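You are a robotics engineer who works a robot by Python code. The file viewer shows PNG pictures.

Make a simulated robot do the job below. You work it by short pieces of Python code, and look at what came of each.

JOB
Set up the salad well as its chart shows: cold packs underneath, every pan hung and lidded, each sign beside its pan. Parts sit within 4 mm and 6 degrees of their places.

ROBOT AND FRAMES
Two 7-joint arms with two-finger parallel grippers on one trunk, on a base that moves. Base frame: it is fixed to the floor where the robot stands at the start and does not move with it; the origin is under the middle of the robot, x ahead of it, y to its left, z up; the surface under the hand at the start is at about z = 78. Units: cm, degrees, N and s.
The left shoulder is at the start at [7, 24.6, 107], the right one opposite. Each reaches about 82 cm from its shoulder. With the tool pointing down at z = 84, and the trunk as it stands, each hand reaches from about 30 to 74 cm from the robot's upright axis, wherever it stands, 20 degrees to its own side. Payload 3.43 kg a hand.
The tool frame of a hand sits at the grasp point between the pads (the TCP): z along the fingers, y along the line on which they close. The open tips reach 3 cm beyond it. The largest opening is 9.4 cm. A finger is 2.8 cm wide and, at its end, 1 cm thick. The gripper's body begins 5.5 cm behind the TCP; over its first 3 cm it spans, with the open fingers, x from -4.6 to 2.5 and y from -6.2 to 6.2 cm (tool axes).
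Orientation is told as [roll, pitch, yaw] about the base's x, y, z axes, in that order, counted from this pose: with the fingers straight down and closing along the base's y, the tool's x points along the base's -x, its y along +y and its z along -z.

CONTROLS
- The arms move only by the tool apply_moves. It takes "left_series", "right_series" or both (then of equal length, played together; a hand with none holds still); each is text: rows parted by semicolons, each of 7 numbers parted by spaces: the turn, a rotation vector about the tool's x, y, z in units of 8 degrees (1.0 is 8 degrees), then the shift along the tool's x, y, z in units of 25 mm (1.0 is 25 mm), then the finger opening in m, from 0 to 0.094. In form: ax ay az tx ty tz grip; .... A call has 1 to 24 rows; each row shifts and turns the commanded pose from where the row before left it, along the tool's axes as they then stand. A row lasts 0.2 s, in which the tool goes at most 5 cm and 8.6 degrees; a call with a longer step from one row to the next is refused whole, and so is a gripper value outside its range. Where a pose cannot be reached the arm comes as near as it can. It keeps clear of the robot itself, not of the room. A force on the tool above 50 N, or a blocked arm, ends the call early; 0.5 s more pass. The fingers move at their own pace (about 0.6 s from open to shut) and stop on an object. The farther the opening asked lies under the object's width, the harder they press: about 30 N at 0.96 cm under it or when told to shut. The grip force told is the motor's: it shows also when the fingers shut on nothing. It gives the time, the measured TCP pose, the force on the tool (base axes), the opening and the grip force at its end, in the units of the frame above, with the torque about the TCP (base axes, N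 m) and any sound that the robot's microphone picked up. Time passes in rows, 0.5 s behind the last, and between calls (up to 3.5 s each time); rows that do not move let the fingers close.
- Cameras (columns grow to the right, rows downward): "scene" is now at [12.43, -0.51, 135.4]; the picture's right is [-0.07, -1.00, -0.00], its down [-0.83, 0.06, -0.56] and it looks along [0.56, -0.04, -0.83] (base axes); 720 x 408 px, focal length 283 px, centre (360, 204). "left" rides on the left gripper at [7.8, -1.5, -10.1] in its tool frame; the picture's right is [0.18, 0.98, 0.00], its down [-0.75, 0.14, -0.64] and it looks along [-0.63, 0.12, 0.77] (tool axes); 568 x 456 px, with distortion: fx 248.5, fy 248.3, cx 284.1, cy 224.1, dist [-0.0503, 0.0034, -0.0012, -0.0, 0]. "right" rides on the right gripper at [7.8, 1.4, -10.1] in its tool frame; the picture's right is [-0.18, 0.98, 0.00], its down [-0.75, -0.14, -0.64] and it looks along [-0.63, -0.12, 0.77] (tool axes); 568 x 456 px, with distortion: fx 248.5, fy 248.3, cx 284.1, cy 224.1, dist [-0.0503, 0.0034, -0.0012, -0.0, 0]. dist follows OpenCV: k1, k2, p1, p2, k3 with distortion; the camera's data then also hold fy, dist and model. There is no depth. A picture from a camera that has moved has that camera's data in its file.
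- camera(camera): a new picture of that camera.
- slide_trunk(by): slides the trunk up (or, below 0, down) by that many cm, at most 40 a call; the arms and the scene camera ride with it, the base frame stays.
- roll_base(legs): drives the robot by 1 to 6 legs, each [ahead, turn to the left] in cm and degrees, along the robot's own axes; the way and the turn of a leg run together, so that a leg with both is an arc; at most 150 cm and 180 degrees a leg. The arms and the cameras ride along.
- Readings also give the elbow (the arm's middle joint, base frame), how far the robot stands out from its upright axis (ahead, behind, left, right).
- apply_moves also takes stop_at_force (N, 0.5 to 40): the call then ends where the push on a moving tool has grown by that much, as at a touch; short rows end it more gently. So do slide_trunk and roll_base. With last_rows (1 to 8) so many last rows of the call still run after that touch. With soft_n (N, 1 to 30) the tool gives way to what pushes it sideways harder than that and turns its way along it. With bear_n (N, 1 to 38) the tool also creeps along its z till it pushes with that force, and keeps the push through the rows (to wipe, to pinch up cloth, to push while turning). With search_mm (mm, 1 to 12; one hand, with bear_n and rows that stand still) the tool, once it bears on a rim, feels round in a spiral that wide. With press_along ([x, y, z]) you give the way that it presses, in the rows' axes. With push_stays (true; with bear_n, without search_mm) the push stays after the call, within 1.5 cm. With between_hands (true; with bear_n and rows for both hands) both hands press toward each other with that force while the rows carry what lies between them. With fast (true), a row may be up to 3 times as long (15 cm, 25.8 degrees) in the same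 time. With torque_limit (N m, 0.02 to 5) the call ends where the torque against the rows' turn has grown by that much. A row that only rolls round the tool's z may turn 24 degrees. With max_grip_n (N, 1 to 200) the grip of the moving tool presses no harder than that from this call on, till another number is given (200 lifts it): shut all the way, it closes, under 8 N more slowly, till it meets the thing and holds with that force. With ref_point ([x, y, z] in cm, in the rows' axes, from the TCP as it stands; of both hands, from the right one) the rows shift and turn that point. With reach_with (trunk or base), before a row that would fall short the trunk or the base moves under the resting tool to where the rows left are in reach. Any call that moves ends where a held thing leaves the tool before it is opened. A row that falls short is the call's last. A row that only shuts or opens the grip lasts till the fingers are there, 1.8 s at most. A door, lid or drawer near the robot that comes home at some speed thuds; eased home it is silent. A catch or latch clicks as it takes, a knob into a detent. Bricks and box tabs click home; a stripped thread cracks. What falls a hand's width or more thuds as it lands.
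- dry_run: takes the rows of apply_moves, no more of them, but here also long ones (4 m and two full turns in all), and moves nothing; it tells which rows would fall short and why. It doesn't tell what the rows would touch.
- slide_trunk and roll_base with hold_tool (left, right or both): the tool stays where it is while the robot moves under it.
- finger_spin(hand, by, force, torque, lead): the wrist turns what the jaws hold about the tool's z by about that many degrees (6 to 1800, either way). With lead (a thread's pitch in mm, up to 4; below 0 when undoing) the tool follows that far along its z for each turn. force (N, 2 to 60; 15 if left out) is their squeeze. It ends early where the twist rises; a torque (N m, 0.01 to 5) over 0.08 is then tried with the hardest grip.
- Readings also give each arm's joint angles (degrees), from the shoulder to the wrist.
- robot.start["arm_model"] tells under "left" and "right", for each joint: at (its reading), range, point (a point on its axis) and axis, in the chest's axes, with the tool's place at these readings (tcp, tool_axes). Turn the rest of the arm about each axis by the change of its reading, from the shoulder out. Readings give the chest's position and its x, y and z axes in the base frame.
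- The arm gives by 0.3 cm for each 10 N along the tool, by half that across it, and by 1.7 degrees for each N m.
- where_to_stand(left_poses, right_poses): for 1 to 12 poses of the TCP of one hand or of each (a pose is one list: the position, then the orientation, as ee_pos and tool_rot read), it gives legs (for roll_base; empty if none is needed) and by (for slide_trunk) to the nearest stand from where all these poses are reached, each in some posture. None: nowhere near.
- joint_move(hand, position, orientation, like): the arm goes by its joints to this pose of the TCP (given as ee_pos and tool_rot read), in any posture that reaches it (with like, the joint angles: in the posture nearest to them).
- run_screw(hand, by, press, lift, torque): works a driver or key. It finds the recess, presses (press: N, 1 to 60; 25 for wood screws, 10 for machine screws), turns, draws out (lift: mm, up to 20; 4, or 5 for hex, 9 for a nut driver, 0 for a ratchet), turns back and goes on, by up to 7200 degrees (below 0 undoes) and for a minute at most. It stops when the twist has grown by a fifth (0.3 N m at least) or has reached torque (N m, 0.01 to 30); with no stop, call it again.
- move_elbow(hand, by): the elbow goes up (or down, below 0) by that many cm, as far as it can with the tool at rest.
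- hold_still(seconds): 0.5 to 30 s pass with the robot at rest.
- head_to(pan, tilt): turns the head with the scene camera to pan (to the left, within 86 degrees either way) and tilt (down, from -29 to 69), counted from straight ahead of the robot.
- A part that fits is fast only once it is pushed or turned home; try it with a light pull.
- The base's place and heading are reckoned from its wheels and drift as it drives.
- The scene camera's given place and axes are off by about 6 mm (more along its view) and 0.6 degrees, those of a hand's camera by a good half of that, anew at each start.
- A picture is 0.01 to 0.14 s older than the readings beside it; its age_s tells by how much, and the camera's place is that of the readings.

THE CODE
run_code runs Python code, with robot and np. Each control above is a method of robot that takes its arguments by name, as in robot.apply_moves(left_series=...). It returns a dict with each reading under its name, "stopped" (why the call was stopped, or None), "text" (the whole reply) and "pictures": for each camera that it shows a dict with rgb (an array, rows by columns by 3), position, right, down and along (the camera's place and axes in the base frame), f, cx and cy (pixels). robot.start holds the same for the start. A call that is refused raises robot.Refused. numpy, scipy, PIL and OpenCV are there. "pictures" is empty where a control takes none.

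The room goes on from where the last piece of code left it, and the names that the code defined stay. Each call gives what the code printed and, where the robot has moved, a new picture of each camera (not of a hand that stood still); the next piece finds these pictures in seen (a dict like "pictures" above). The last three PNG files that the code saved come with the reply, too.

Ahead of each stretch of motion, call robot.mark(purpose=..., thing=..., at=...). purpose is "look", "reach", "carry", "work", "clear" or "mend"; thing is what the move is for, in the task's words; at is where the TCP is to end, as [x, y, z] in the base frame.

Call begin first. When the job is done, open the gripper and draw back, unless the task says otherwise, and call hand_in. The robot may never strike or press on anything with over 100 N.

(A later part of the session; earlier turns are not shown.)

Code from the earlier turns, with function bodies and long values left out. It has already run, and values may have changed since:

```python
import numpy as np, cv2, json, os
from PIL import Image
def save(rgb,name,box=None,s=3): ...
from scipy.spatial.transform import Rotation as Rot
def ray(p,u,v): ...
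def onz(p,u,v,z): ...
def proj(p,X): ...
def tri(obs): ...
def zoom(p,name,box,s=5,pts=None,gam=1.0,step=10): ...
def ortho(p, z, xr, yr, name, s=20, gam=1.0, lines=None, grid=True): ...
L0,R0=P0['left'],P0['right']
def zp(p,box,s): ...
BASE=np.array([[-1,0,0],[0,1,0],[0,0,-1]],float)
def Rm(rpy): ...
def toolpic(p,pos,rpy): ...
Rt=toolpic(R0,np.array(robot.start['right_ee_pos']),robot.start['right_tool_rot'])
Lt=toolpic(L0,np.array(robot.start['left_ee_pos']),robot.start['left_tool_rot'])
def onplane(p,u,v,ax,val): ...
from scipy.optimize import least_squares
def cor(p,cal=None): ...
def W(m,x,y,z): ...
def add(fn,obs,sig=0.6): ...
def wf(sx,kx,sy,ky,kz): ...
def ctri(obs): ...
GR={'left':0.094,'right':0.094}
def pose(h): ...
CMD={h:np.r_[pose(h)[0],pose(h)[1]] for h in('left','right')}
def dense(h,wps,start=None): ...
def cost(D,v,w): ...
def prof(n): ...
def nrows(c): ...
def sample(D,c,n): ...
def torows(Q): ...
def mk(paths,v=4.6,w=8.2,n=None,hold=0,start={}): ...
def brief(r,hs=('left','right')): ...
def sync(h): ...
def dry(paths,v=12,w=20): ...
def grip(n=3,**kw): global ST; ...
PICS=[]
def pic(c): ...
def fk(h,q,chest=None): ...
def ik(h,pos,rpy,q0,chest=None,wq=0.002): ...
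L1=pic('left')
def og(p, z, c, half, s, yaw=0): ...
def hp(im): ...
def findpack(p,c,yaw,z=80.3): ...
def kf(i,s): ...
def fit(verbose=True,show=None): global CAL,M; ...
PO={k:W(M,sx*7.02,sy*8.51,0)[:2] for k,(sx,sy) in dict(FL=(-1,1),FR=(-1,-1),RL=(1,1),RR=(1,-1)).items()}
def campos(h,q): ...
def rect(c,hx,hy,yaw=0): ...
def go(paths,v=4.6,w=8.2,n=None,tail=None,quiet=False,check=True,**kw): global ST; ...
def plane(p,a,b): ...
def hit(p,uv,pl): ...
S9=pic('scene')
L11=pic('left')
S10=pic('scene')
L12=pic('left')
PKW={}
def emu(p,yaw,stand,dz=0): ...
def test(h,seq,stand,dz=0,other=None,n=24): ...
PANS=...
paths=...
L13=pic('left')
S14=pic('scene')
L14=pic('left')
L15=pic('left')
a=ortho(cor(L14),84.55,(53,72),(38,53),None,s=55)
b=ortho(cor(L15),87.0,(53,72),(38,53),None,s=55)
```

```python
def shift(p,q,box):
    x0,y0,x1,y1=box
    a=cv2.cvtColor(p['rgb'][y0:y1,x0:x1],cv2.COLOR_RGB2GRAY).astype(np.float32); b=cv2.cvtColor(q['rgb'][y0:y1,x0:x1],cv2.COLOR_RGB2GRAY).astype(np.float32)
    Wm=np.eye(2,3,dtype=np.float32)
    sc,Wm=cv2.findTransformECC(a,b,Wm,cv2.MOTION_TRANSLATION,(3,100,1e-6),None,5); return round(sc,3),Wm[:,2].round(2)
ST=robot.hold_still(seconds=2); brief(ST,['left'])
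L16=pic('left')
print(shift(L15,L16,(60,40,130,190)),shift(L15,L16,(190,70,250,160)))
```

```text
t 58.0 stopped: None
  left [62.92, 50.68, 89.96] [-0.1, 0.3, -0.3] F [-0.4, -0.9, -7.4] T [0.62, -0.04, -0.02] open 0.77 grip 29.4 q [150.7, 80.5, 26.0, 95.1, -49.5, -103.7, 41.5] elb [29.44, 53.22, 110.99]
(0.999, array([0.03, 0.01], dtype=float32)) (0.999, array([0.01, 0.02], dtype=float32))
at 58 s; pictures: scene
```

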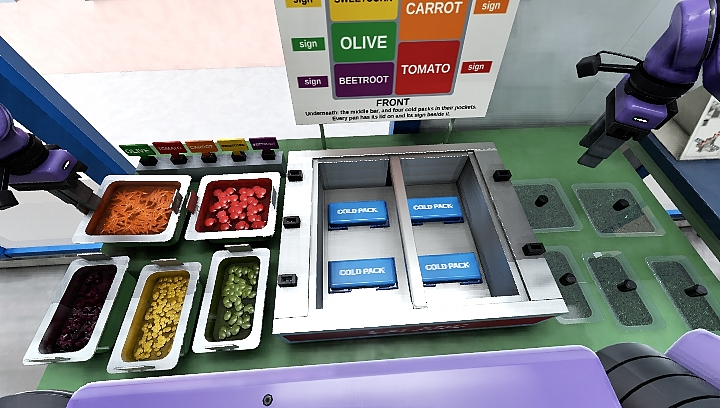

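```python
from scipy.ndimage import map_coordinates
def gray(p):
    if '_g' not in p: 
        p['_g']=cv2.GaussianBlur(np.asarray(p['rgb']).astype(np.float32).min(2)*0.5+np.asarray(p['rgb']).astype(np.float32).mean(2)*0.5,(0,0),0.7)
    return p['_g']
def edge_search(p,pc,P,Pn,rng,pol=1,minG=4):
    # P points, Pn points a bit to the dark side; returns uv of edges, normals, mask
    uv=proj(pc,P); n=proj(pc,Pn)-uv; n/=np.linalg.norm(n,axis=1)[:,None]
    t=np.arange(-rng,rng+0.01,0.25); g=gray(p)
    S=uv[:,None,:]+t[None,:,None]*n[:,None,:]
    I=map_coordinates(g,[S[...,1],S[...,0]],order=1,mode='nearest')
    G=-(I[:,4:]-I[:,:-4]); G=np.abs(G) if pol==0 else G*pol; tt=t[2:-2]
    k=G.argmax(1); ok=(k>0)&(k<len(tt)-1)&(G.max(1)>minG)
    ok&=(uv[:,0]>3)&(uv[:,0]<g.shape[1]-3)&(uv[:,1]>3)&(uv[:,1]<g.shape[0]-3)
    off=np.zeros(len(P))
    for i in np.where(ok)[0]:
        a,b=max(0,k[i]-3),min(len(tt),k[i]+4); w=np.maximum(G[i,a:b]-0.5*G[i,k[i]],0); off[i]=(w*tt[a:b]).sum()/w.sum()
    return uv+off[:,None]*n,n,ok
def handmask(p,uv,op=None):
    # True where the hand's own body or fingers hide the scene
    if p['cam']=='scene': return np.zeros(len(uv),bool)
    op=p.get('op',9.4)
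    q=cor(Lt if p['cam']=='left' else Rt); m=np.zeros(p['rgb'].shape[:2],np.uint8)
    def box(xs,ys,zs):
        pts=proj(q,[[x,y,z] for x in xs for y in ys for z in zs]); cv2.fillConvexPoly(m,cv2.convexHull(pts.astype(np.int32)),1)
    box((2.4,-2.4),(-5,5),(-5.3,-7.5)); m[330:]=1
    for s in(1,-1):
        box((1.55,-1.55),(s*(op/2-0.15),s*(op/2+1.1)),(3.1,0)); box((1.9,-1.9),(s*(op/2-0.25),s*(op/2+1.6)),(0.6,-5.5))
    m=cv2.dilate(m,np.ones((5,5),np.uint8))
    u=np.clip(uv[:,0].round().astype(int),0,m.shape[1]-1); v=np.clip(uv[:,1].round().astype(int),0,m.shape[0]-1)
    return m[v,u]>0
def panpts(dim,sides='all'):
    hx,hy,rim=dim; out=[]
    # (point, direction to the dark side, name)
    for s in(1,-1):
        for t in np.linspace(-1,1,24):
            out.append(([s*hx,t*(hy-1.3),0],[s*.1,0,0],'ox+' if s>0 else 'ox-'))
            out.append(([s*(hx-rim),t*(hy-rim-1.8),0],[-s*.1,0,0],'ix+' if s>0 else 'ix-'))
        for t in np.linspace(-1,1,24):
            x=t*(hx-1.2)
            out.append(([x,s*hy,0],[0,s*.1,0],'oy+' if s>0 else 'oy-'))
            out.append(([t*(hx-rim-1.6),s*(hy-rim),0],[0,-s*.1,0],'iy+' if s>0 else 'iy-'))
    if sides!='all': out=[o for o in out if o[2] in sides]
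    return np.array([o[0] for o in out]),np.array([o[1] for o in out]),[o[2] for o in out]
def place(x,P): return P@Rot.from_euler('xyz',x[3:6],degrees=True).as_matrix().T+x[:3]
def fitpan(pics,x0,dim,free,sides='all',rngs=(6,3,2),show=None,prior=None,s=3):
    x=np.r_[x0,dim].astype(float); free=list(free); xs=x.copy()
    for rng in rngs:
        E=[]
        for p in pics:
            pc=cor(p); P,N,_=panpts(x[6:],sides); Pw=place(x,P)
            e,n,ok=edge_search(p,pc,Pw,place(x,P+N),rng if p['cam']!='scene' else min(rng,2.5))
            ok&=~handmask(p,proj(pc,Pw)); E.append((pc,e,n,ok))
        def res(v):
            y=x.copy(); y[free]=v; P,_,_=panpts(y[6:],sides); Pw=place(y,P)
            r=[((proj(pc,Pw)-e)*n).sum(1)[ok] for pc,e,n,ok in E]
            if prior: r.append(np.array([(y[i]-xs[i])/sg for i,sg in prior.items()]))
            return np.concatenate(r)
        so=least_squares(res,x[free],loss='cauchy',f_scale=0.5); x[free]=so.x
    r=res(so.x)
    if show:
        ims=[]
        for p,(pc,e,n,ok) in zip(pics,E):
            P,_,_=panpts(x[6:]); uv=proj(pc,place(x,P))
            im=cv2.resize(np.asarray(p['rgb']).astype(np.uint8),None,fx=s,fy=s,interpolation=cv2.INTER_CUBIC)
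            for u,v in uv: cv2.circle(im,(int((u+.5)*s),int((v+.5)*s)),1,(0,0,255),-1)
            for u,v in e[ok]: cv2.circle(im,(int((u+.5)*s),int((v+.5)*s)),1,(255,0,255),-1)
            ims.append(im[:300*s] if p['cam']!='scene' else im)
        Image.fromarray(ims[0]).save(show)
    return x,len(r),float(np.median(np.abs(r)))
for p,o in((L0,9.4),(L1,9.4),(L11,1.8),(L12,1.8),(L13,1.8),(L14,0.76),(L15,0.76),(L16,0.76)): p['op']=o
x0=[62.75,42.2,84.2,0,0,0]
for nm,p in(('L11',L11),('L12',L12),('L13',L13),('L0',L0),('S9',S9),('S10',S10)):
    x,n,e=fitpan([p],x0,(8.08,8.78,1.48),[0,1,5,6,7,8],prior={6:1,7:1}); print(nm,x.round(2),n,round(e,2))
x,n,e=fitpan([L11,L12,L13,S10],x0,(8.08,8.78,1.48),[0,1,2,5,6,7,8],show='a.png'); print('all',x.round(2),n,round(e,2))
x,n,e=fitpan([L11,L12,L0,L1,S10],[63.2,23.25,84.2,0,0,0],(8.08,8.78,1.48),[0,1,2,5,6,7,8]); print('tomato',x.round(2),n,round(e,2))
for nm,c in(('beet',(43.9,46.3)),('corn',(41.8,32.7)),('olive',(43.9,20.3))):
    x,n,e=fitpan([L11,L0,S10,S9],[*c,84.2,0,0,90],(5.33,8.78,1.48),[0,1,2,5,6,7,8]); print(nm,x.round(2),n,round(e,2))
```

```text
L11 [62.84 41.82 84.2   0.    0.   -0.11  8.    8.6   1.5 ] 55 0.13
L12 [62.61 42.21 84.2   0.    0.   -0.06  8.02  8.71  1.43] 145 0.17
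L13 [62.79 42.35 84.2   0.    0.    0.16  8.03  8.72  1.4 ] 101 0.29
L0 [62.94 42.09 84.2   0.    0.   -0.26  8.06  8.79  1.55] 152 0.15
S9 [62.62 42.04 84.2   0.    0.   -0.13  8.08  8.84  1.6 ] 177 0.21
S10 [62.62 42.26 84.2   0.    0.   -0.22  8.08  8.85  1.56] 171 0.23
all [62.66 42.26 84.16  0.    0.   -0.06  8.06  8.81  1.54] 351 0.29
tomato [63.24 23.2  84.18  0.    0.    0.15  7.96  8.81  1.56] 702 0.48
beet [43.91 46.26 84.3   0.    0.   89.85  5.4   8.84  1.6 ] 467 0.38
corn [41.74 32.64 84.34  0.    0.   89.84  5.34  8.87  1.47] 537 0.32
olive [43.71 20.2  84.27  0.    0.   90.04  5.36  8.85  1.5 ] 545 0.37
at 58 s; pictures: a.png
```

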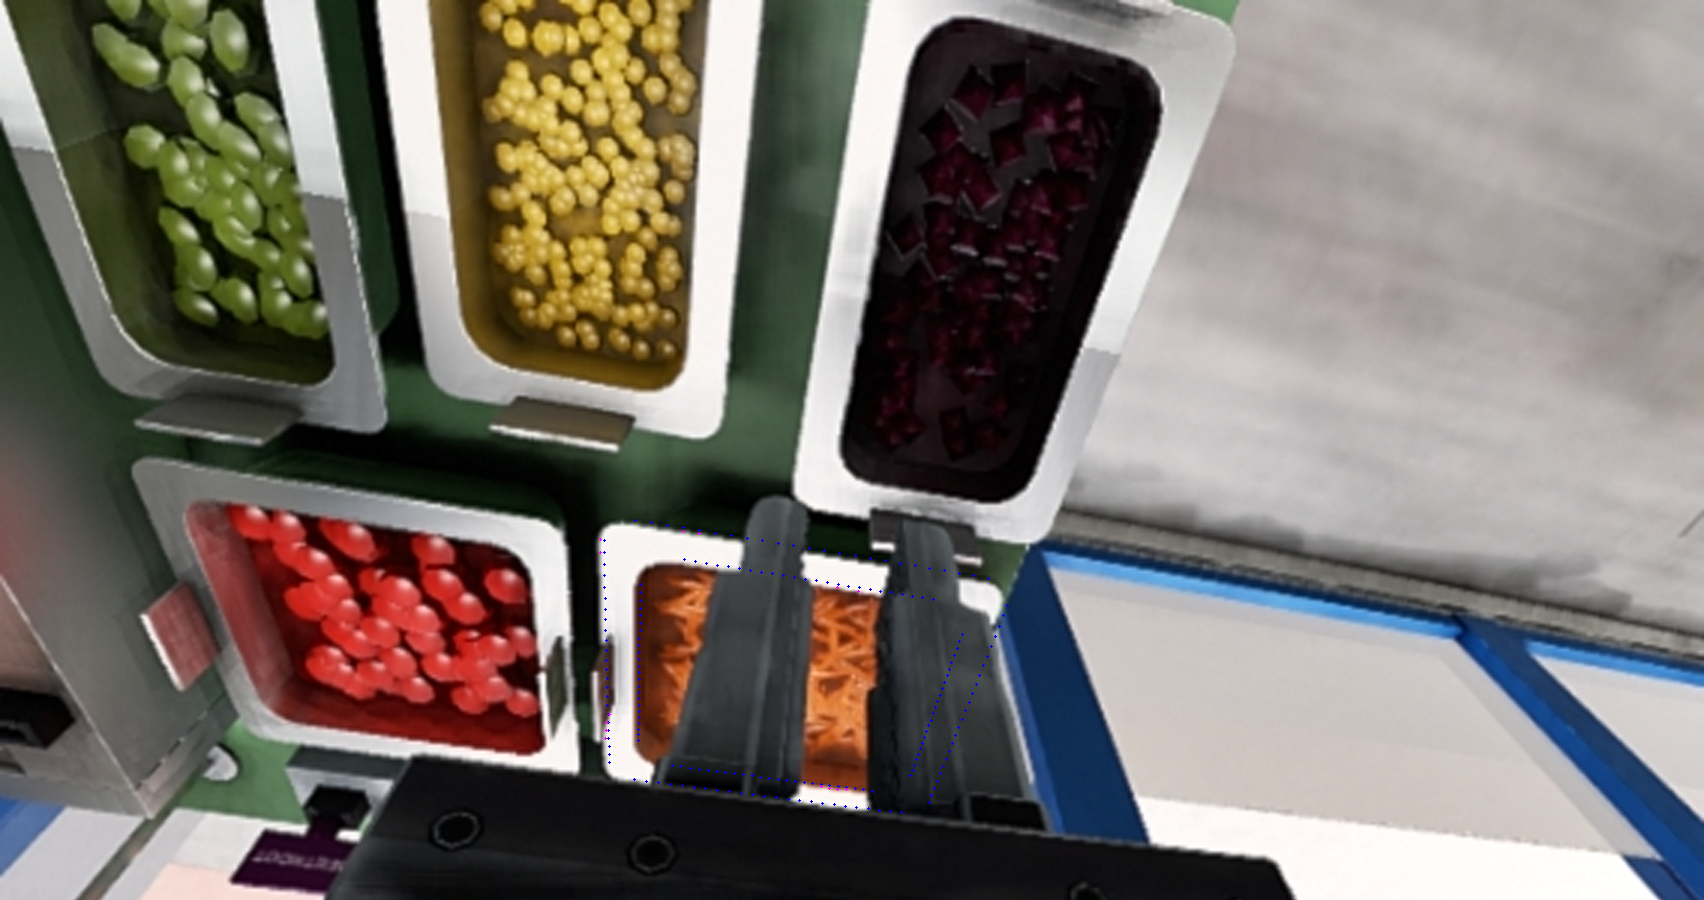

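```python
D6=(8.02,8.71,1.42); D9=(5.31,8.71,1.42)
x,n,e=fitpan([L14],[62.8,42.25,84.2,0,0,0],D6,range(6)); print('gripped',x.round(2),n,round(e,2))
def inhand(p,x):
    # pan pose in the frame of the hand that took p (axes as base at yaw 0), by the nominal camera mount
    Mc=np.stack([p['right'],p['down'],p['along']],1); N=NOM[p['cam']]; Rtool=Mc@N[1].T; t=np.array(p['position'])-Rtool@N[0]
    Rh=Rtool@BASE.T
    return np.r_[Rh.T@(x[:3]-t),Rot.from_matrix(Rh.T@Rot.from_euler('xyz',x[3:6],degrees=True).as_matrix()).as_euler('xyz',degrees=True)],np.r_[t,Rot.from_matrix(Rh).as_euler('xyz',degrees=True)]
NOM={}
for c in('left','right'):
    qs=[toolpic(p,*p['tcp']) for p in PICS if p['cam']==c]
    Mm=np.mean([np.stack([q['right'],q['down'],q['along']],1) for q in qs],0); U,_,Vt=np.linalg.svd(Mm)
    NOM[c]=(np.mean([q['position'] for q in qs],0),U@Vt); print(c,NOM[c][0].round(3),np.std([q['position'] for q in qs],0).round(2),len(qs))
print(np.round(inhand(L14,x),2))
x,n,e=fitpan([L16],[62.8,42.6,85.8,5.8,0,0],D6,range(6),rngs=(10,6,3,2),show='a.png'); print('hanging',x.round(2),n,round(e,2)); print(np.round(inhand(L16,x),2))
S16=pic('scene'); x2,n,e=fitpan([S16],x[:6],D6,[0,1,2,3,5]); print('scene',x2.round(2),n,round(e,2))
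```

```text
gripped [62.82 42.2  84.08 -0.82 -1.05 -0.34  8.02  8.71  1.42] 108 0.25
left [  7.764  -1.437 -10.11 ] [0.07 0.1  0.1 ] 18
right [  7.813   1.353 -10.133] [0.08 0.09 0.1 ] 18
[[-0.16 -8.28 -3.47 -0.78 -1.07 -0.07]
 [63.02 50.48 87.54 -0.04  0.02 -0.27]]
hanging [62.69 42.49 85.89  4.24 -0.11 -0.26  8.02  8.71  1.42] 115 0.4
[[-0.14 -8.02 -4.15  4.31 -0.33  0.07]
 [62.89 50.52 90.03 -0.08  0.22 -0.34]]
scene [62.83 42.77 85.65  5.67 -0.11 -0.5   8.02  8.71  1.42] 174 0.33
at 58 s; pictures: a.png
```

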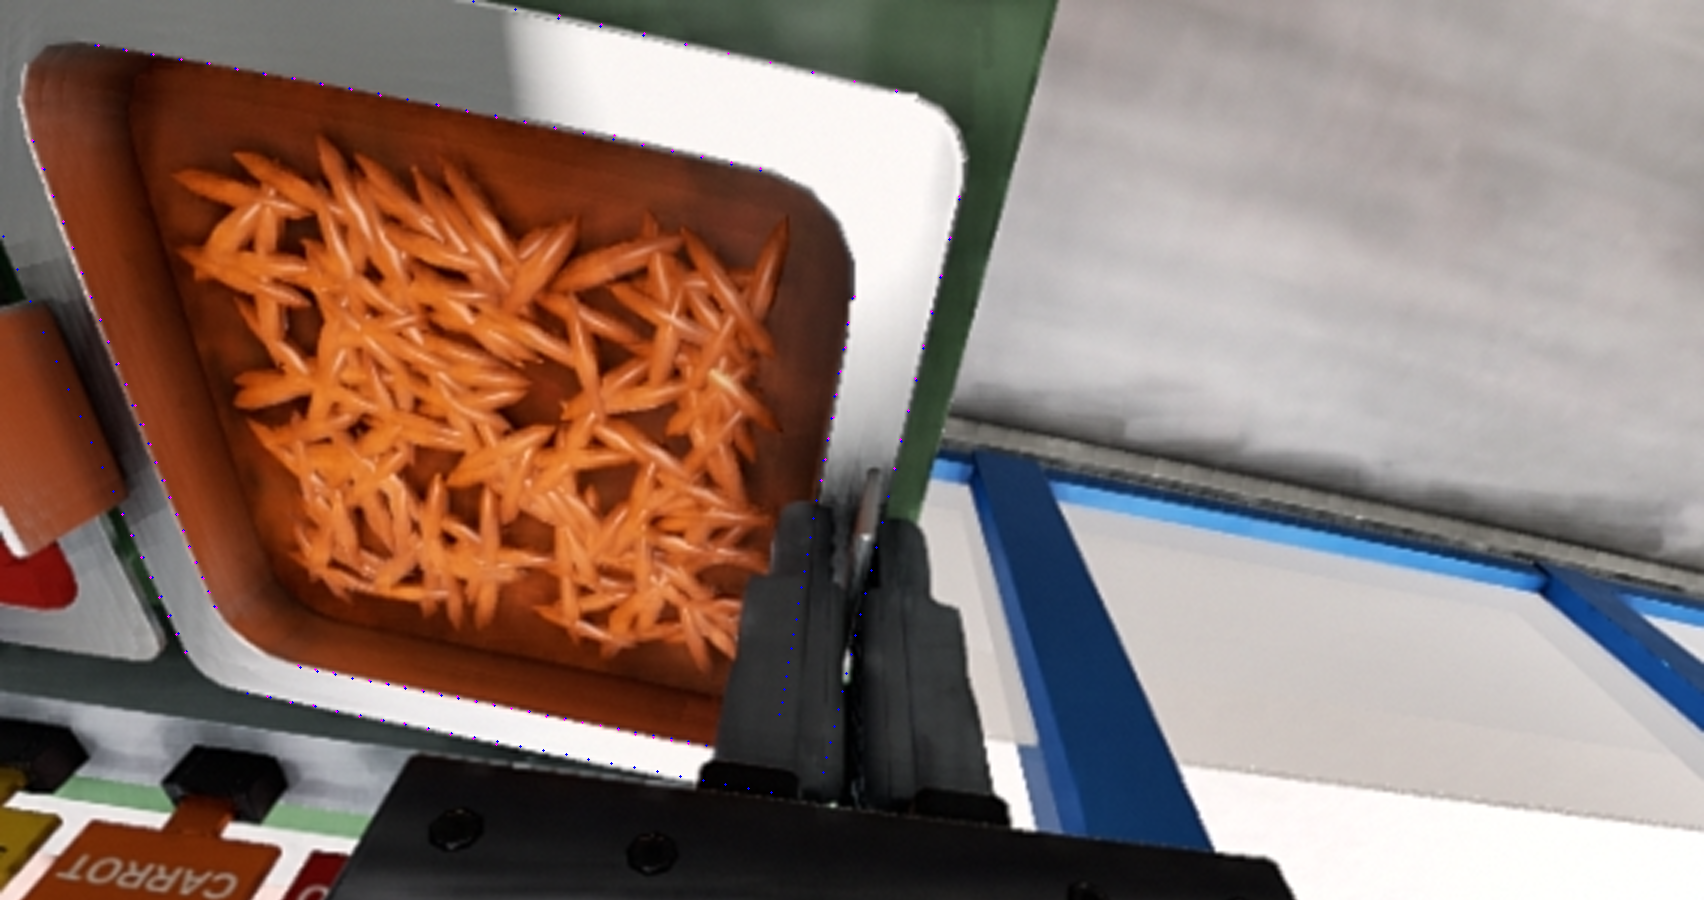

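```python
WC=np.array([54.68,-11.32])
PL={'carrot':WC+[8.1,-8.85],'tomato':WC+[-8.1,-8.85],'corn':WC+[10.8,8.85],'olive':WC+[0,8.85],'beet':WC+[-10.8,8.85]}
t=PL['carrot']+[0.05,8.41]
paths={'left':[([62.75,50.8,99.3],[-5.3,0,0.2],None,2.5),([62.8,32,101.8],None,None,6),([*t,101.8],None,None,2.5),([*t,98.9],)]}
Q=mk(paths,3.7); print(len(Q['left'])-1,Q['left'][:,1:4].round(1).tolist())
r=go(paths,3.7)
L17=pic('left'); L17['op']=0.77; S17=pic('scene')
x,n,e=fitpan([L17],[*PL['carrot'],95.6,0,0,0],D6,range(6),rngs=(10,6,3,2),show='a.png'); print('hand',x.round(2),n,round(e,2)); print(np.round(inhand(L17,x),2))
x2,n,e=fitpan([S17],x[:6],D6,[0,1,2,3,5]); print('scene',x2.round(2),n,round(e,2),PL['carrot'])
```

```text
22 [[50.6, 90.0, 0.0], [50.7, 91.6, -0.9], [50.7, 94.7, -2.7], [50.5, 98.3, -4.7], [47.4, 99.8, -5.3], [43.8, 100.2, -5.3], [40.2, 100.7, -5.3], [36.6, 101.2, -5.3], [33.0, 101.5, -5.3], [29.4, 101.7, -5.3], [25.8, 101.8, -5.3], [22.2, 101.8, -5.3], [18.6, 101.8, -5.3], [15.0, 101.8, -5.3], [11.3, 101.8, -5.3], [7.7, 101.8, -5.3], [4.1, 101.8, -5.3], [0.5, 101.8, -5.3], [-3.1, 101.8, -5.3], [-6.7, 101.8, -5.3], [-10.3, 101.7, -5.3], [-11.8, 100.0, -5.3], [-11.8, 98.9, -5.3]]
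left rows 22 err [0.12 0.25 0.07]
t 63.5 stopped: None
  left [62.95, -11.51, 98.97] [-5.0, 0.1, 0.2] F [-0.5, 0.5, -8.1] T [0.65, -0.02, 0.02] open 0.77 grip 30.2 q [131.2, -6.9, 60.1, 75.6, -13.2, -83.0, 86.9] elb [46.82, 18.46, 124.79]
  >> left joints allow a turn about the tool's z of: [320.0, -70.0]
hand [ 62.75 -20.21  95.64  -0.76  -0.27   0.16   8.02   8.71   1.42] 107 0.27
[[ -0.16  -8.05  -4.17   4.36  -0.35   0.03]
 [ 62.9  -11.82  99.07  -5.12   0.07   0.09]]
scene [ 62.77 -20.    95.63  -0.08  -0.27   0.11   8.02   8.71   1.42] 132 0.26 [ 62.78 -20.17]
at 64 s; pictures: scene, left, a.png
```

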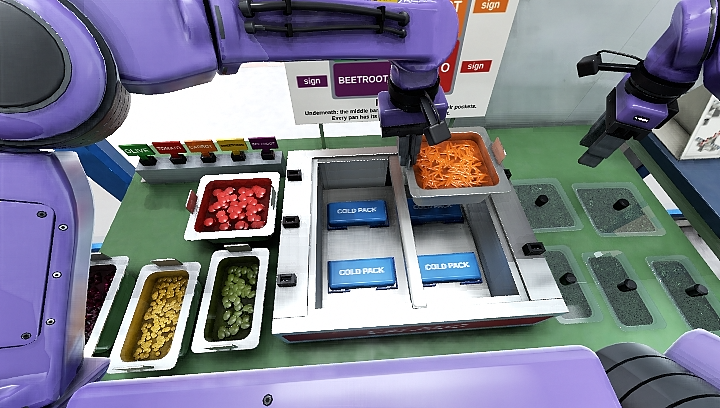

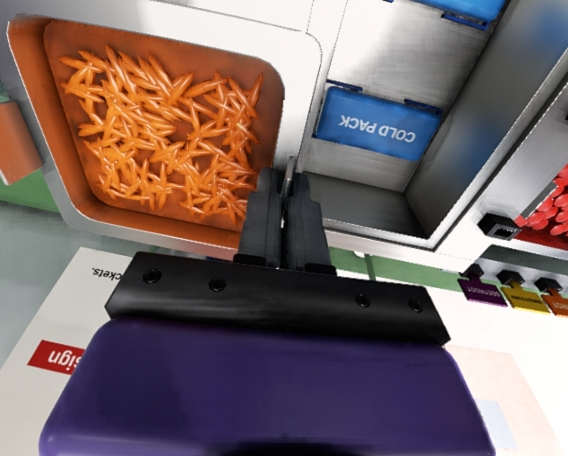

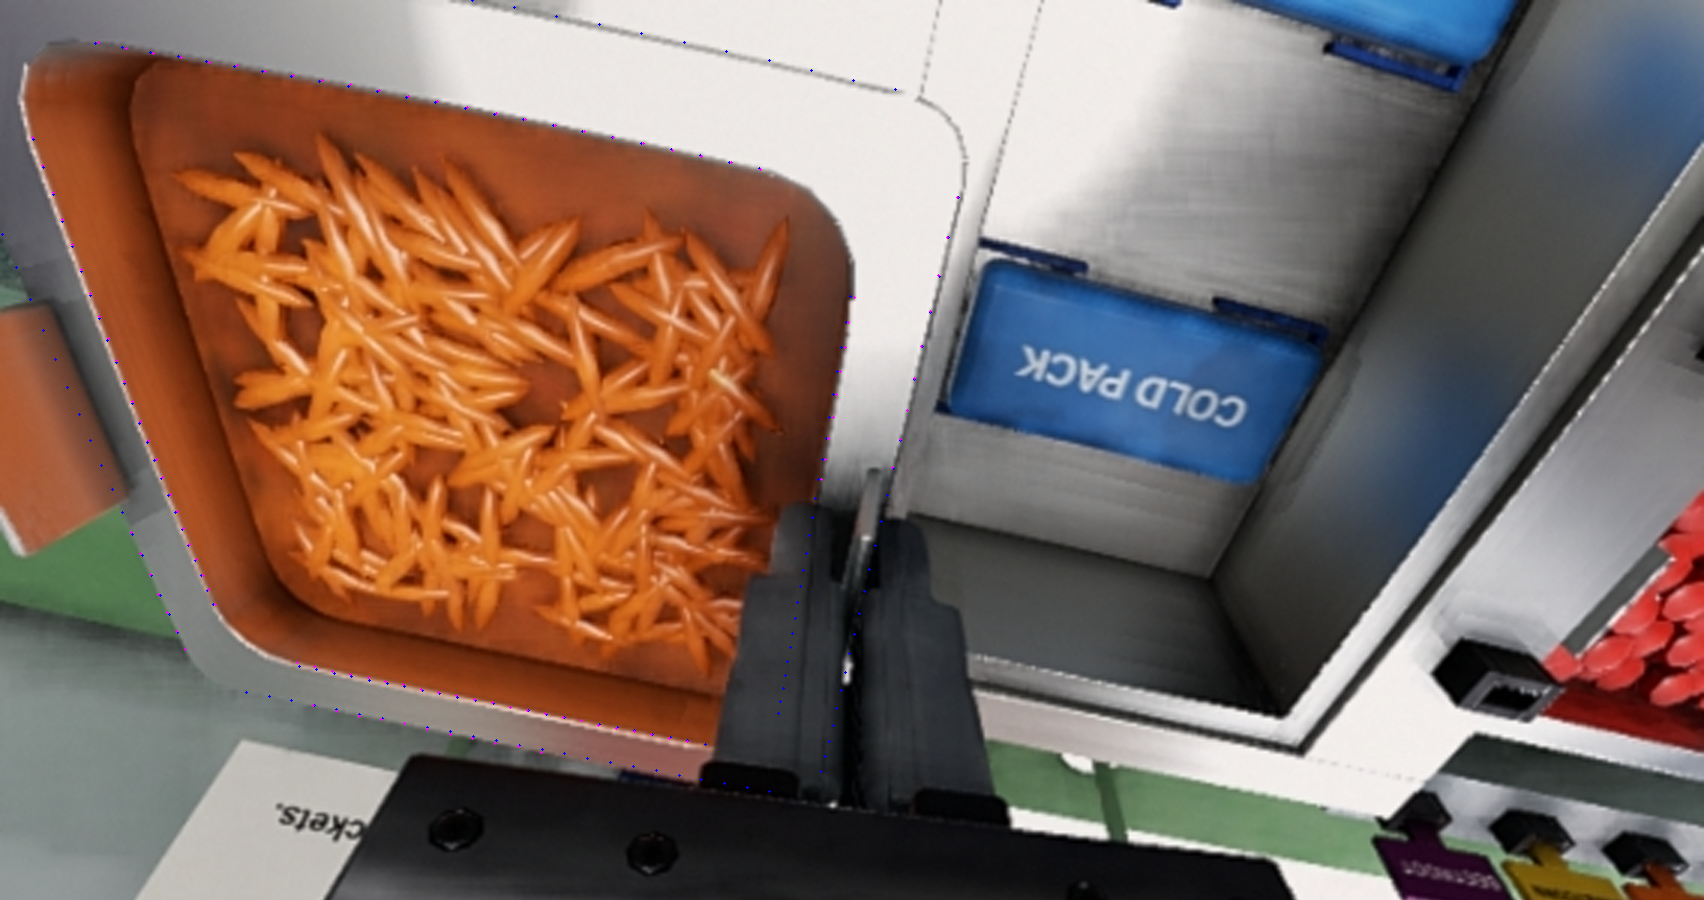

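```python
def welllines(c=None):
    c=WC if c is None else c
    return [rect(c,16.25,17.8),rect(c,15.2,16.65),rect(c,16.1,1.1)]
a=ortho(cor(L17),88.1,(50,74),(-15,10),None,s=33,lines=welllines()[1:],gam=1.5); b=ortho(cor(L17),88.7,(50,74),(-15,10),None,s=33,lines=welllines()[:1],gam=1.5)
Image.fromarray(np.hstack([a,b])).save('a.png')
sc,cc,a,l,uv=findpack(L17,PO['RL'],0,80.8); print(sc,cc.round(2),round(a,2),round(l,2),PKW['RL'])
a=ortho(cor(S14),88.1,(36,74),(-32,10),None,s=20,lines=welllines()[1:],gam=1.5); b=ortho(cor(S14),88.7,(36,74),(-32,10),None,s=20,lines=welllines()[:1],gam=1.5)
Image.fromarray(np.hstack([a,b])).save('b.png')
```

```text
0.9863050051361486 [61.82 -2.75 80.8 ] 0.05 7.0 [61.83834342 -2.67856463]
at 64 s; pictures: a.png, b.png
```

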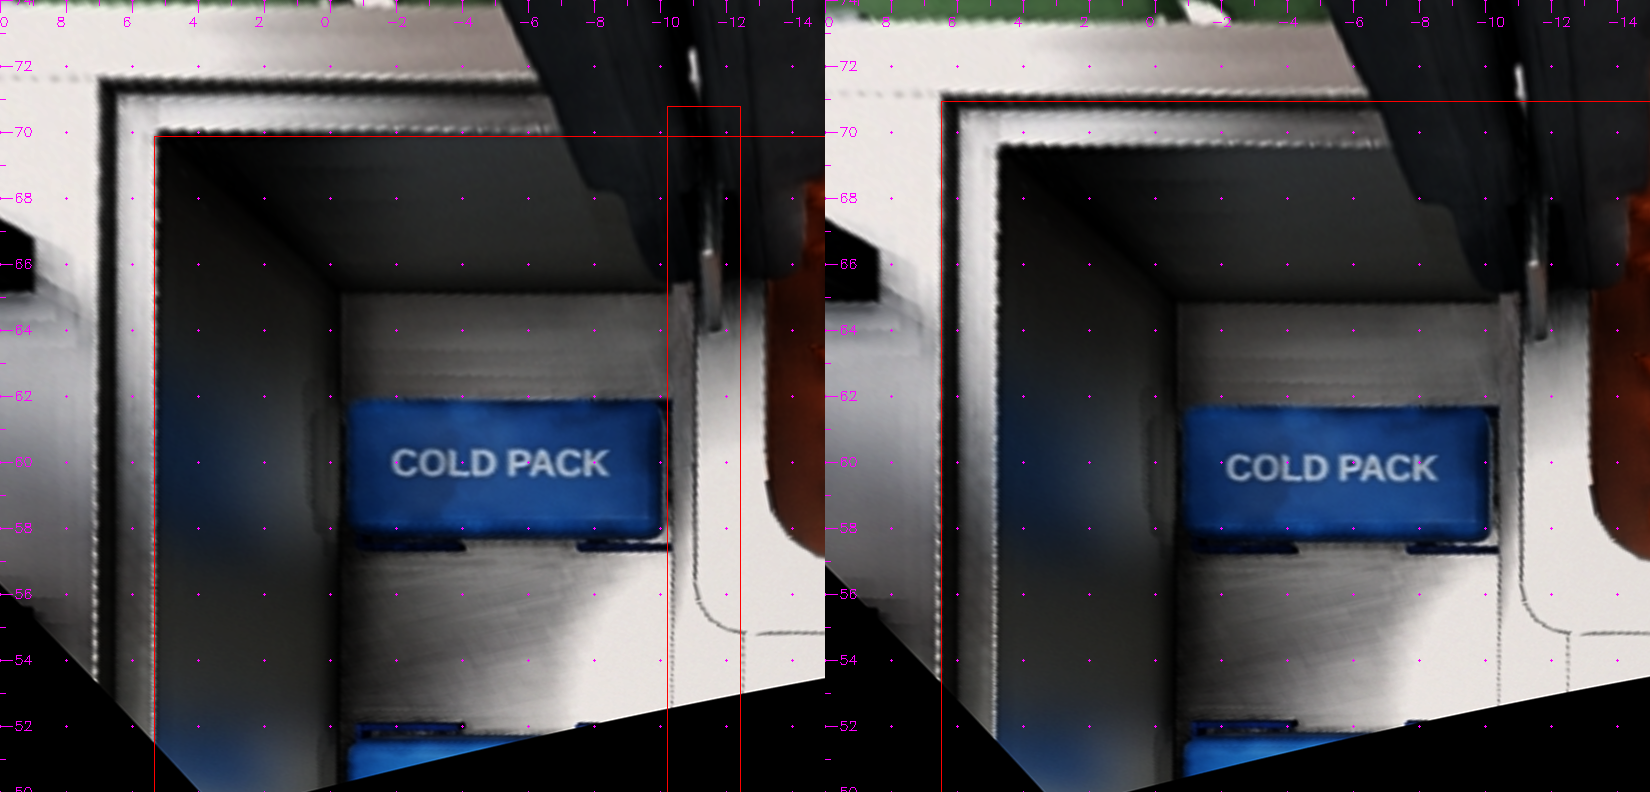

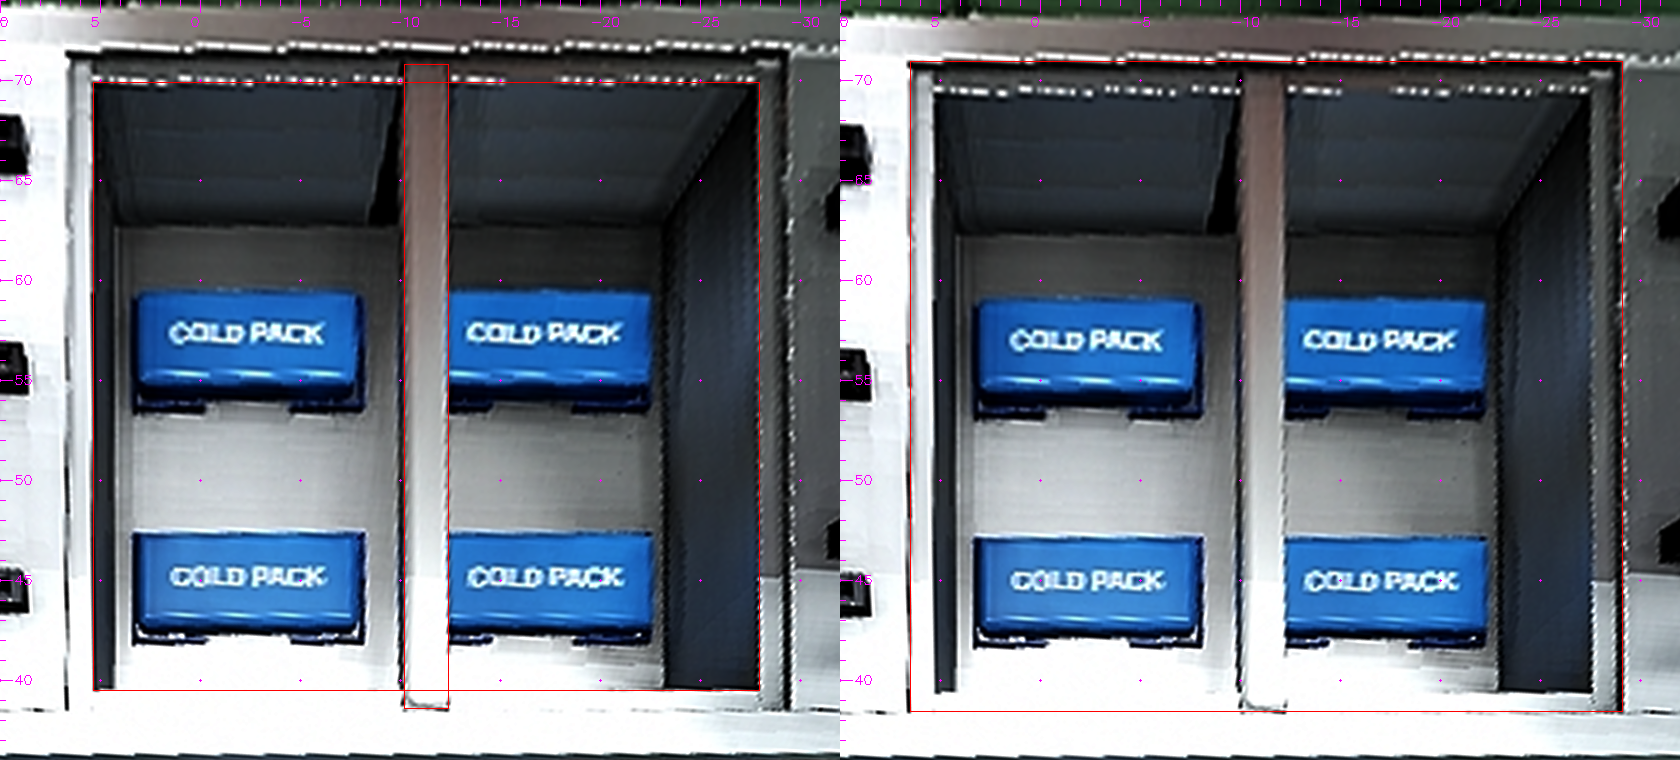

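```python
c=CMD['left'][:3]+[0.06,-0.03,0]
r=go({'left':[([c[0],c[1],97.5],None,None,0.5),([c[0],c[1],91.1],)]},n=17,stop_at_force=4)
L18=pic('left'); L18['op']=0.77; S18=pic('scene')
x,n,e=fitpan([L18],[*PL['carrot'],pose('left')[0][2]-3.3,0,0,0],D6,range(6),sides=['ix+','ix-','iy+','iy-'],rngs=(10,6,3,2)); print('hand',x.round(2),n,round(e,2)); print(np.round(inhand(L18,x),2))
ortho(cor(L18),88.3,(52,74),(-31,-7),'a.png',s=50,gam=2.0)
zoom(S18,'b.png',(380,130,520,240),9,gam=1.3)
```

```text
left rows 17 err [0.07 0.08 0.84]
t 67.4 stopped: stopped in row 17 (left hand): the force on the tool changed by as much as was asked; the commanded pose now lies on the row's line, as far along as the tool got
  left [62.96, -11.71, 91.94] [-5.3, 0.2, 0.1] F [0.6, 0.4, -7.4] T [0.66, -0.06, -0.03] open 0.76 grip 29.5 q [126.0, -8.4, 56.2, 79.2, -20.4, -72.2, 84.8] elb [48.08, 17.91, 122.18]
  >> left joints allow a turn about the tool's z of: [310.0, -60.0]
  >> stopped in row 17 (left hand): the force on the tool changed by as much as was asked; the commanded pose now lies on the row's line, as far along as the tool got
hand [ 62.65 -20.11  88.44  -0.7   -0.14   0.01   8.02   8.71   1.42] 78 0.14
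[[ -0.19  -8.    -4.11   4.64  -0.25  -0.09]
 [ 62.83 -11.76  91.78  -5.34   0.12   0.07]]
at 67 s; pictures: scene, left, a.png, b.png
```

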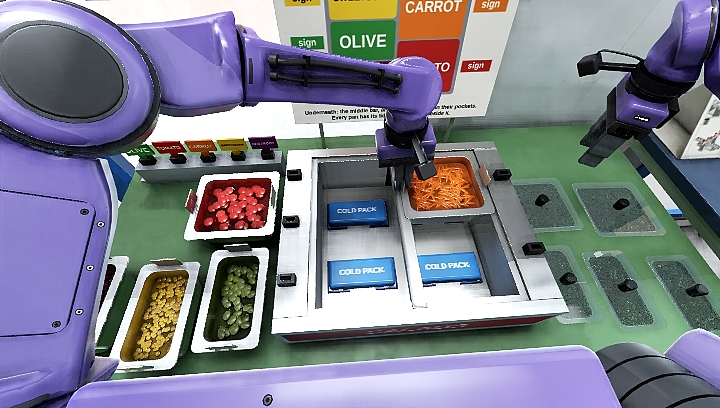

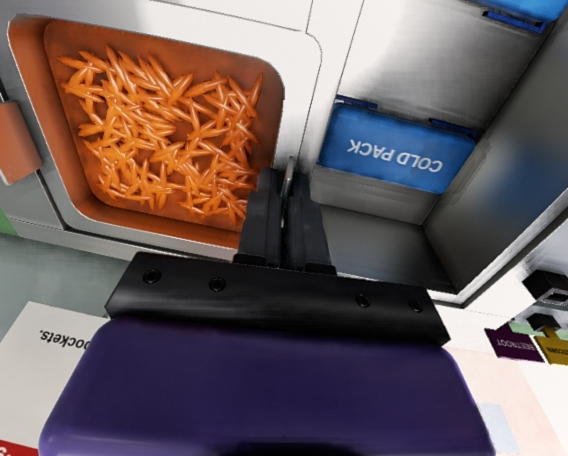

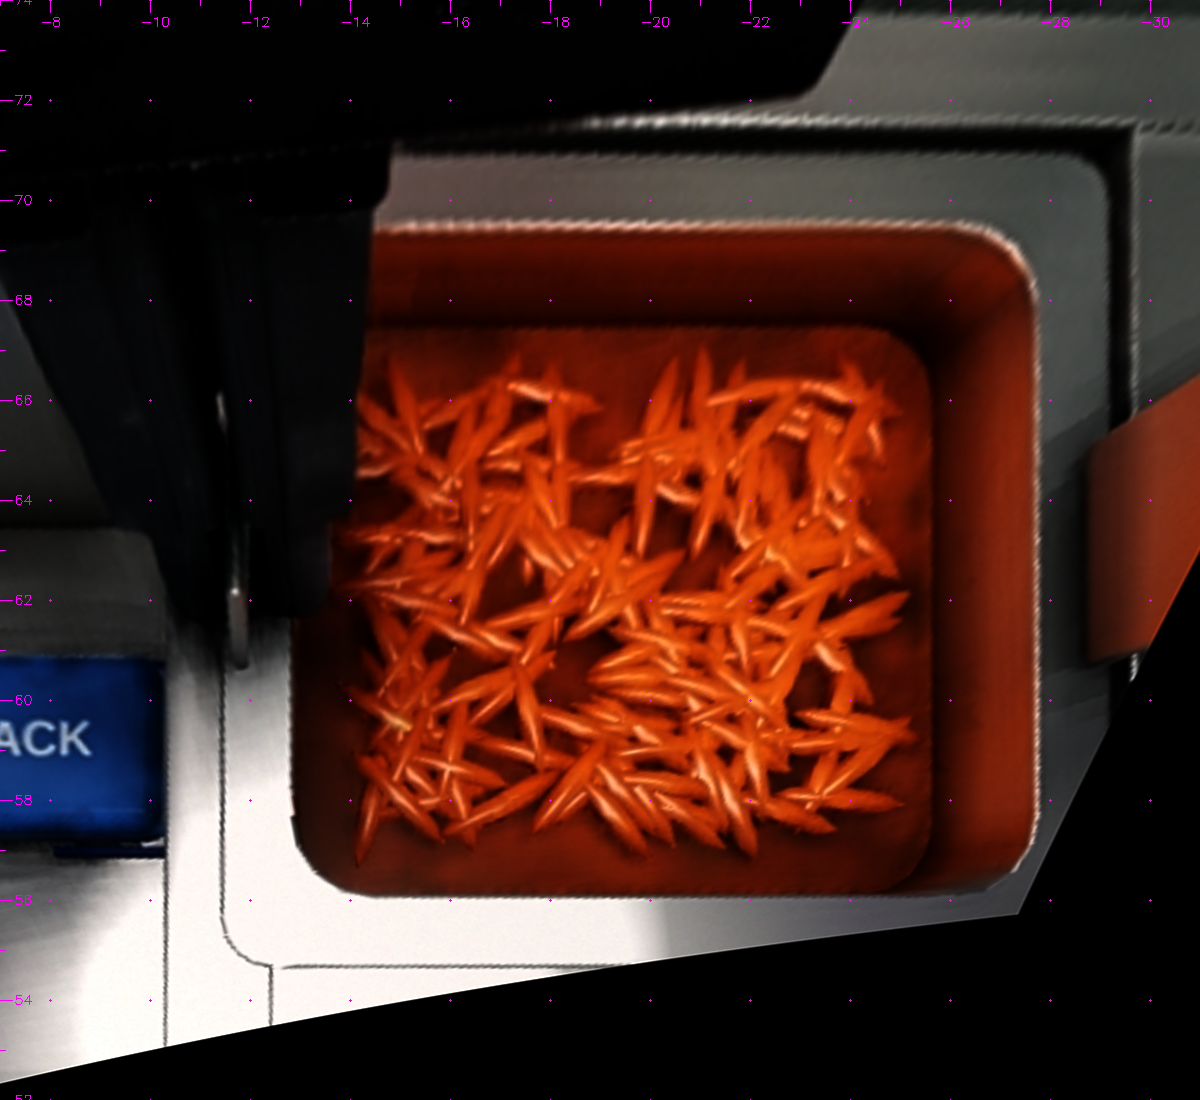

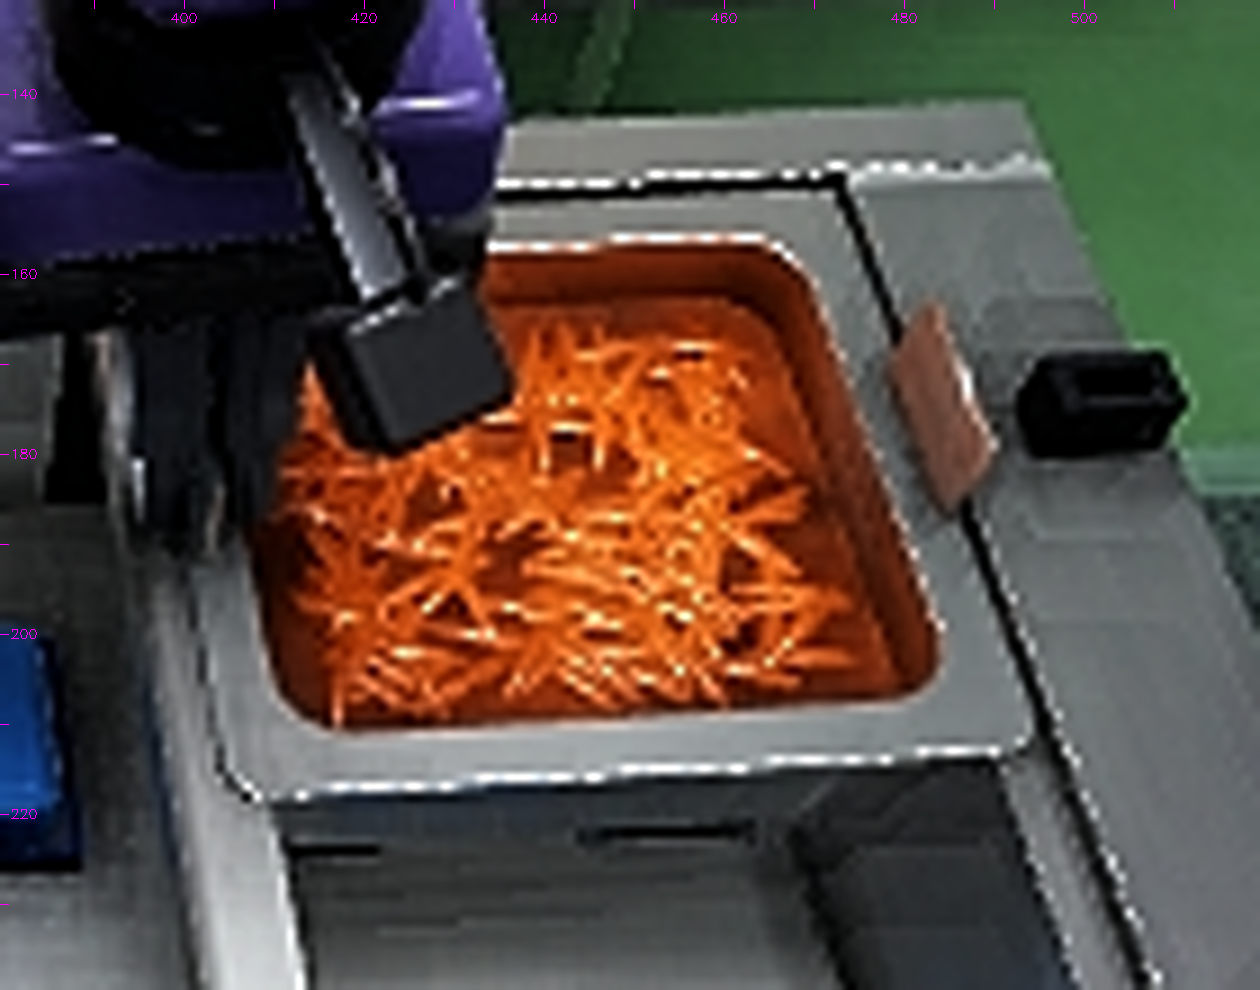

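```python
c=CMD['left'][:3]
r=go({'left':[([c[0],c[1],c[2]-0.25],)]},n=2,tail=[None,0.02],check=False)
L19=pic('left'); L19['op']=2.0
x,n,e=fitpan([L19],[*PL['carrot'],88.35,0,0,0],D6,range(6),sides=['ix+','ix-','iy+','iy-'],rngs=(10,6,3,2)); print('hand',x.round(2),n,round(e,2))
assert abs(x[2]-88.35)<0.35
robot.mark(purpose="reach", thing="the tomato pan", at=[63.3,31.6,87.4])
c=CMD['left'][:3]
r=go({'left':[([c[0],c[1]+0.2,96.5],None,None,2),([63.3,31.6,96],[0,0,0],0.02,3),([63.3,31.6,87.42],)]})
L20=pic('left'); L20['op']=2.0; S19=pic('scene')
x,n,e=fitpan([L20],[63.24,23.2,84.2,0,0,0],D6,[0,1,2,5],rngs=(10,6,3,2)); print('tomato',x.round(2),n,round(e,2)); print(np.round(inhand(L20,x),2))
x2,n,e=fitpan([S19],[*PL['carrot'],88.35,0,0,0],D6,[0,1,5],sides=['ix+','ix-','iy+','iy-']); print('carrot scene',x2.round(2),n,round(e,2),PL['carrot'])
```

```text
left rows 4 err [ 0.06 -0.03 -0.04]
t 68.6 stopped: None
  left [63.02, -11.74, 91.65] [-5.3, 0.2, 0.1] F [0.0, 0.2, -1.3] T [0.01, -0.02, 0.01] open 2.0 grip 0.1 q [125.7, -8.8, 55.9, 78.7, -20.4, -72.1, 84.6] elb [48.14, 17.46, 121.97]
  >> left joints allow a turn about the tool's z of: [310.0, -60.0]
hand [ 62.89 -20.21  88.49  -0.15   0.3   -0.04   8.02   8.71   1.42] 78 0.16
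left rows 14 err [ 0.06 -0.07  0.02]
t 71.9 stopped: None
  left [63.36, 31.53, 87.44] [0.0, 0.0, 0.0] F [-1.1, 0.1, 2.5] T [-0.04, 0.04, -0.03] open 2.03 grip 0.2 q [142.4, 55.9, 26.5, 112.5, -47.9, -78.1, 58.9] elb [36.85, 48.02, 119.03]
  >> left joints allow a turn about the tool's z of: [240.0, -190.0]
tomato [63.27 23.4  84.12  0.    0.   -0.02  8.02  8.71  1.42] 96 0.32
[[-0.12 -8.27 -3.33 -0.05 -0.01  0.04]
 [63.4  31.67 87.46  0.05  0.01 -0.06]]
carrot scene [ 62.74 -20.01  88.35   0.     0.     0.06   8.02   8.71   1.42] 95 0.19 [ 62.78 -20.17]
at 72 s; pictures: scene, left
```

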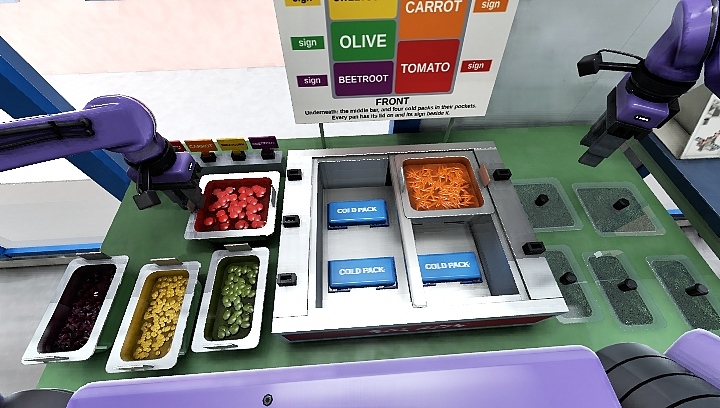

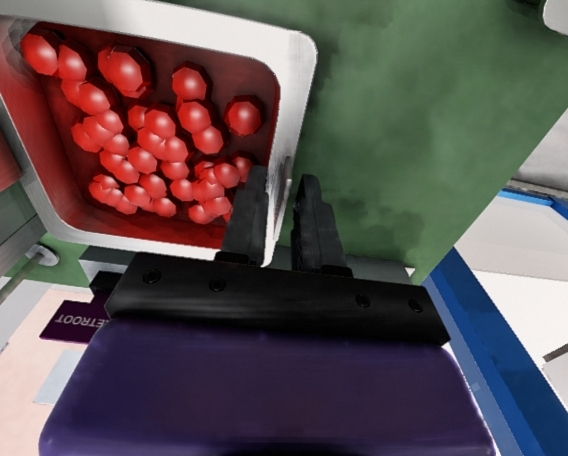

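```python
r=go({'left':[([63.3,31.6,87.48],)]},n=1,tail=[0.0,0.0],check=False,quiet=True); print(r['left_opening'])
robot.mark(purpose="carry", thing="the tomato pan", at=[46.7,-11.8,91.6])
r=go({'left':[([63.3,31.7,90.0],[-5.3,0,0])]},n=5,tail=[None,None])
L21=pic('left'); L21['op']=0.77; S20=pic('scene')
x,n,e=fitpan([L21],[63.2,23.3,86.7,0,0,0],D6,range(6),rngs=(10,6,3,2)); print('hand',x.round(2),n,round(e,2)); print(np.round(inhand(L21,x),2))
```

```text
0.71
left rows 7 err [-0.05  0.02 -0.14]
t 75.3 stopped: None
  left [63.25, 31.72, 89.86] [-5.0, 0.1, -0.1] F [0.0, 0.6, -8.7] T [0.66, 0.0, -0.01] open 0.72 grip 30.2 q [145.2, 60.5, 27.7, 112.1, -43.2, -81.7, 56.3] elb [35.24, 49.36, 118.45]
  >> left joints allow a turn about the tool's z of: [240.0, -190.0]
hand [63.23 23.46 86.39 -0.51 -0.5  -0.01  8.02  8.71  1.42] 120 0.34
[[-0.12 -8.02 -4.13  4.53 -0.41  0.07]
 [63.36 31.82 89.81 -5.04 -0.1  -0.12]]
at 75 s; pictures: scene, left
```

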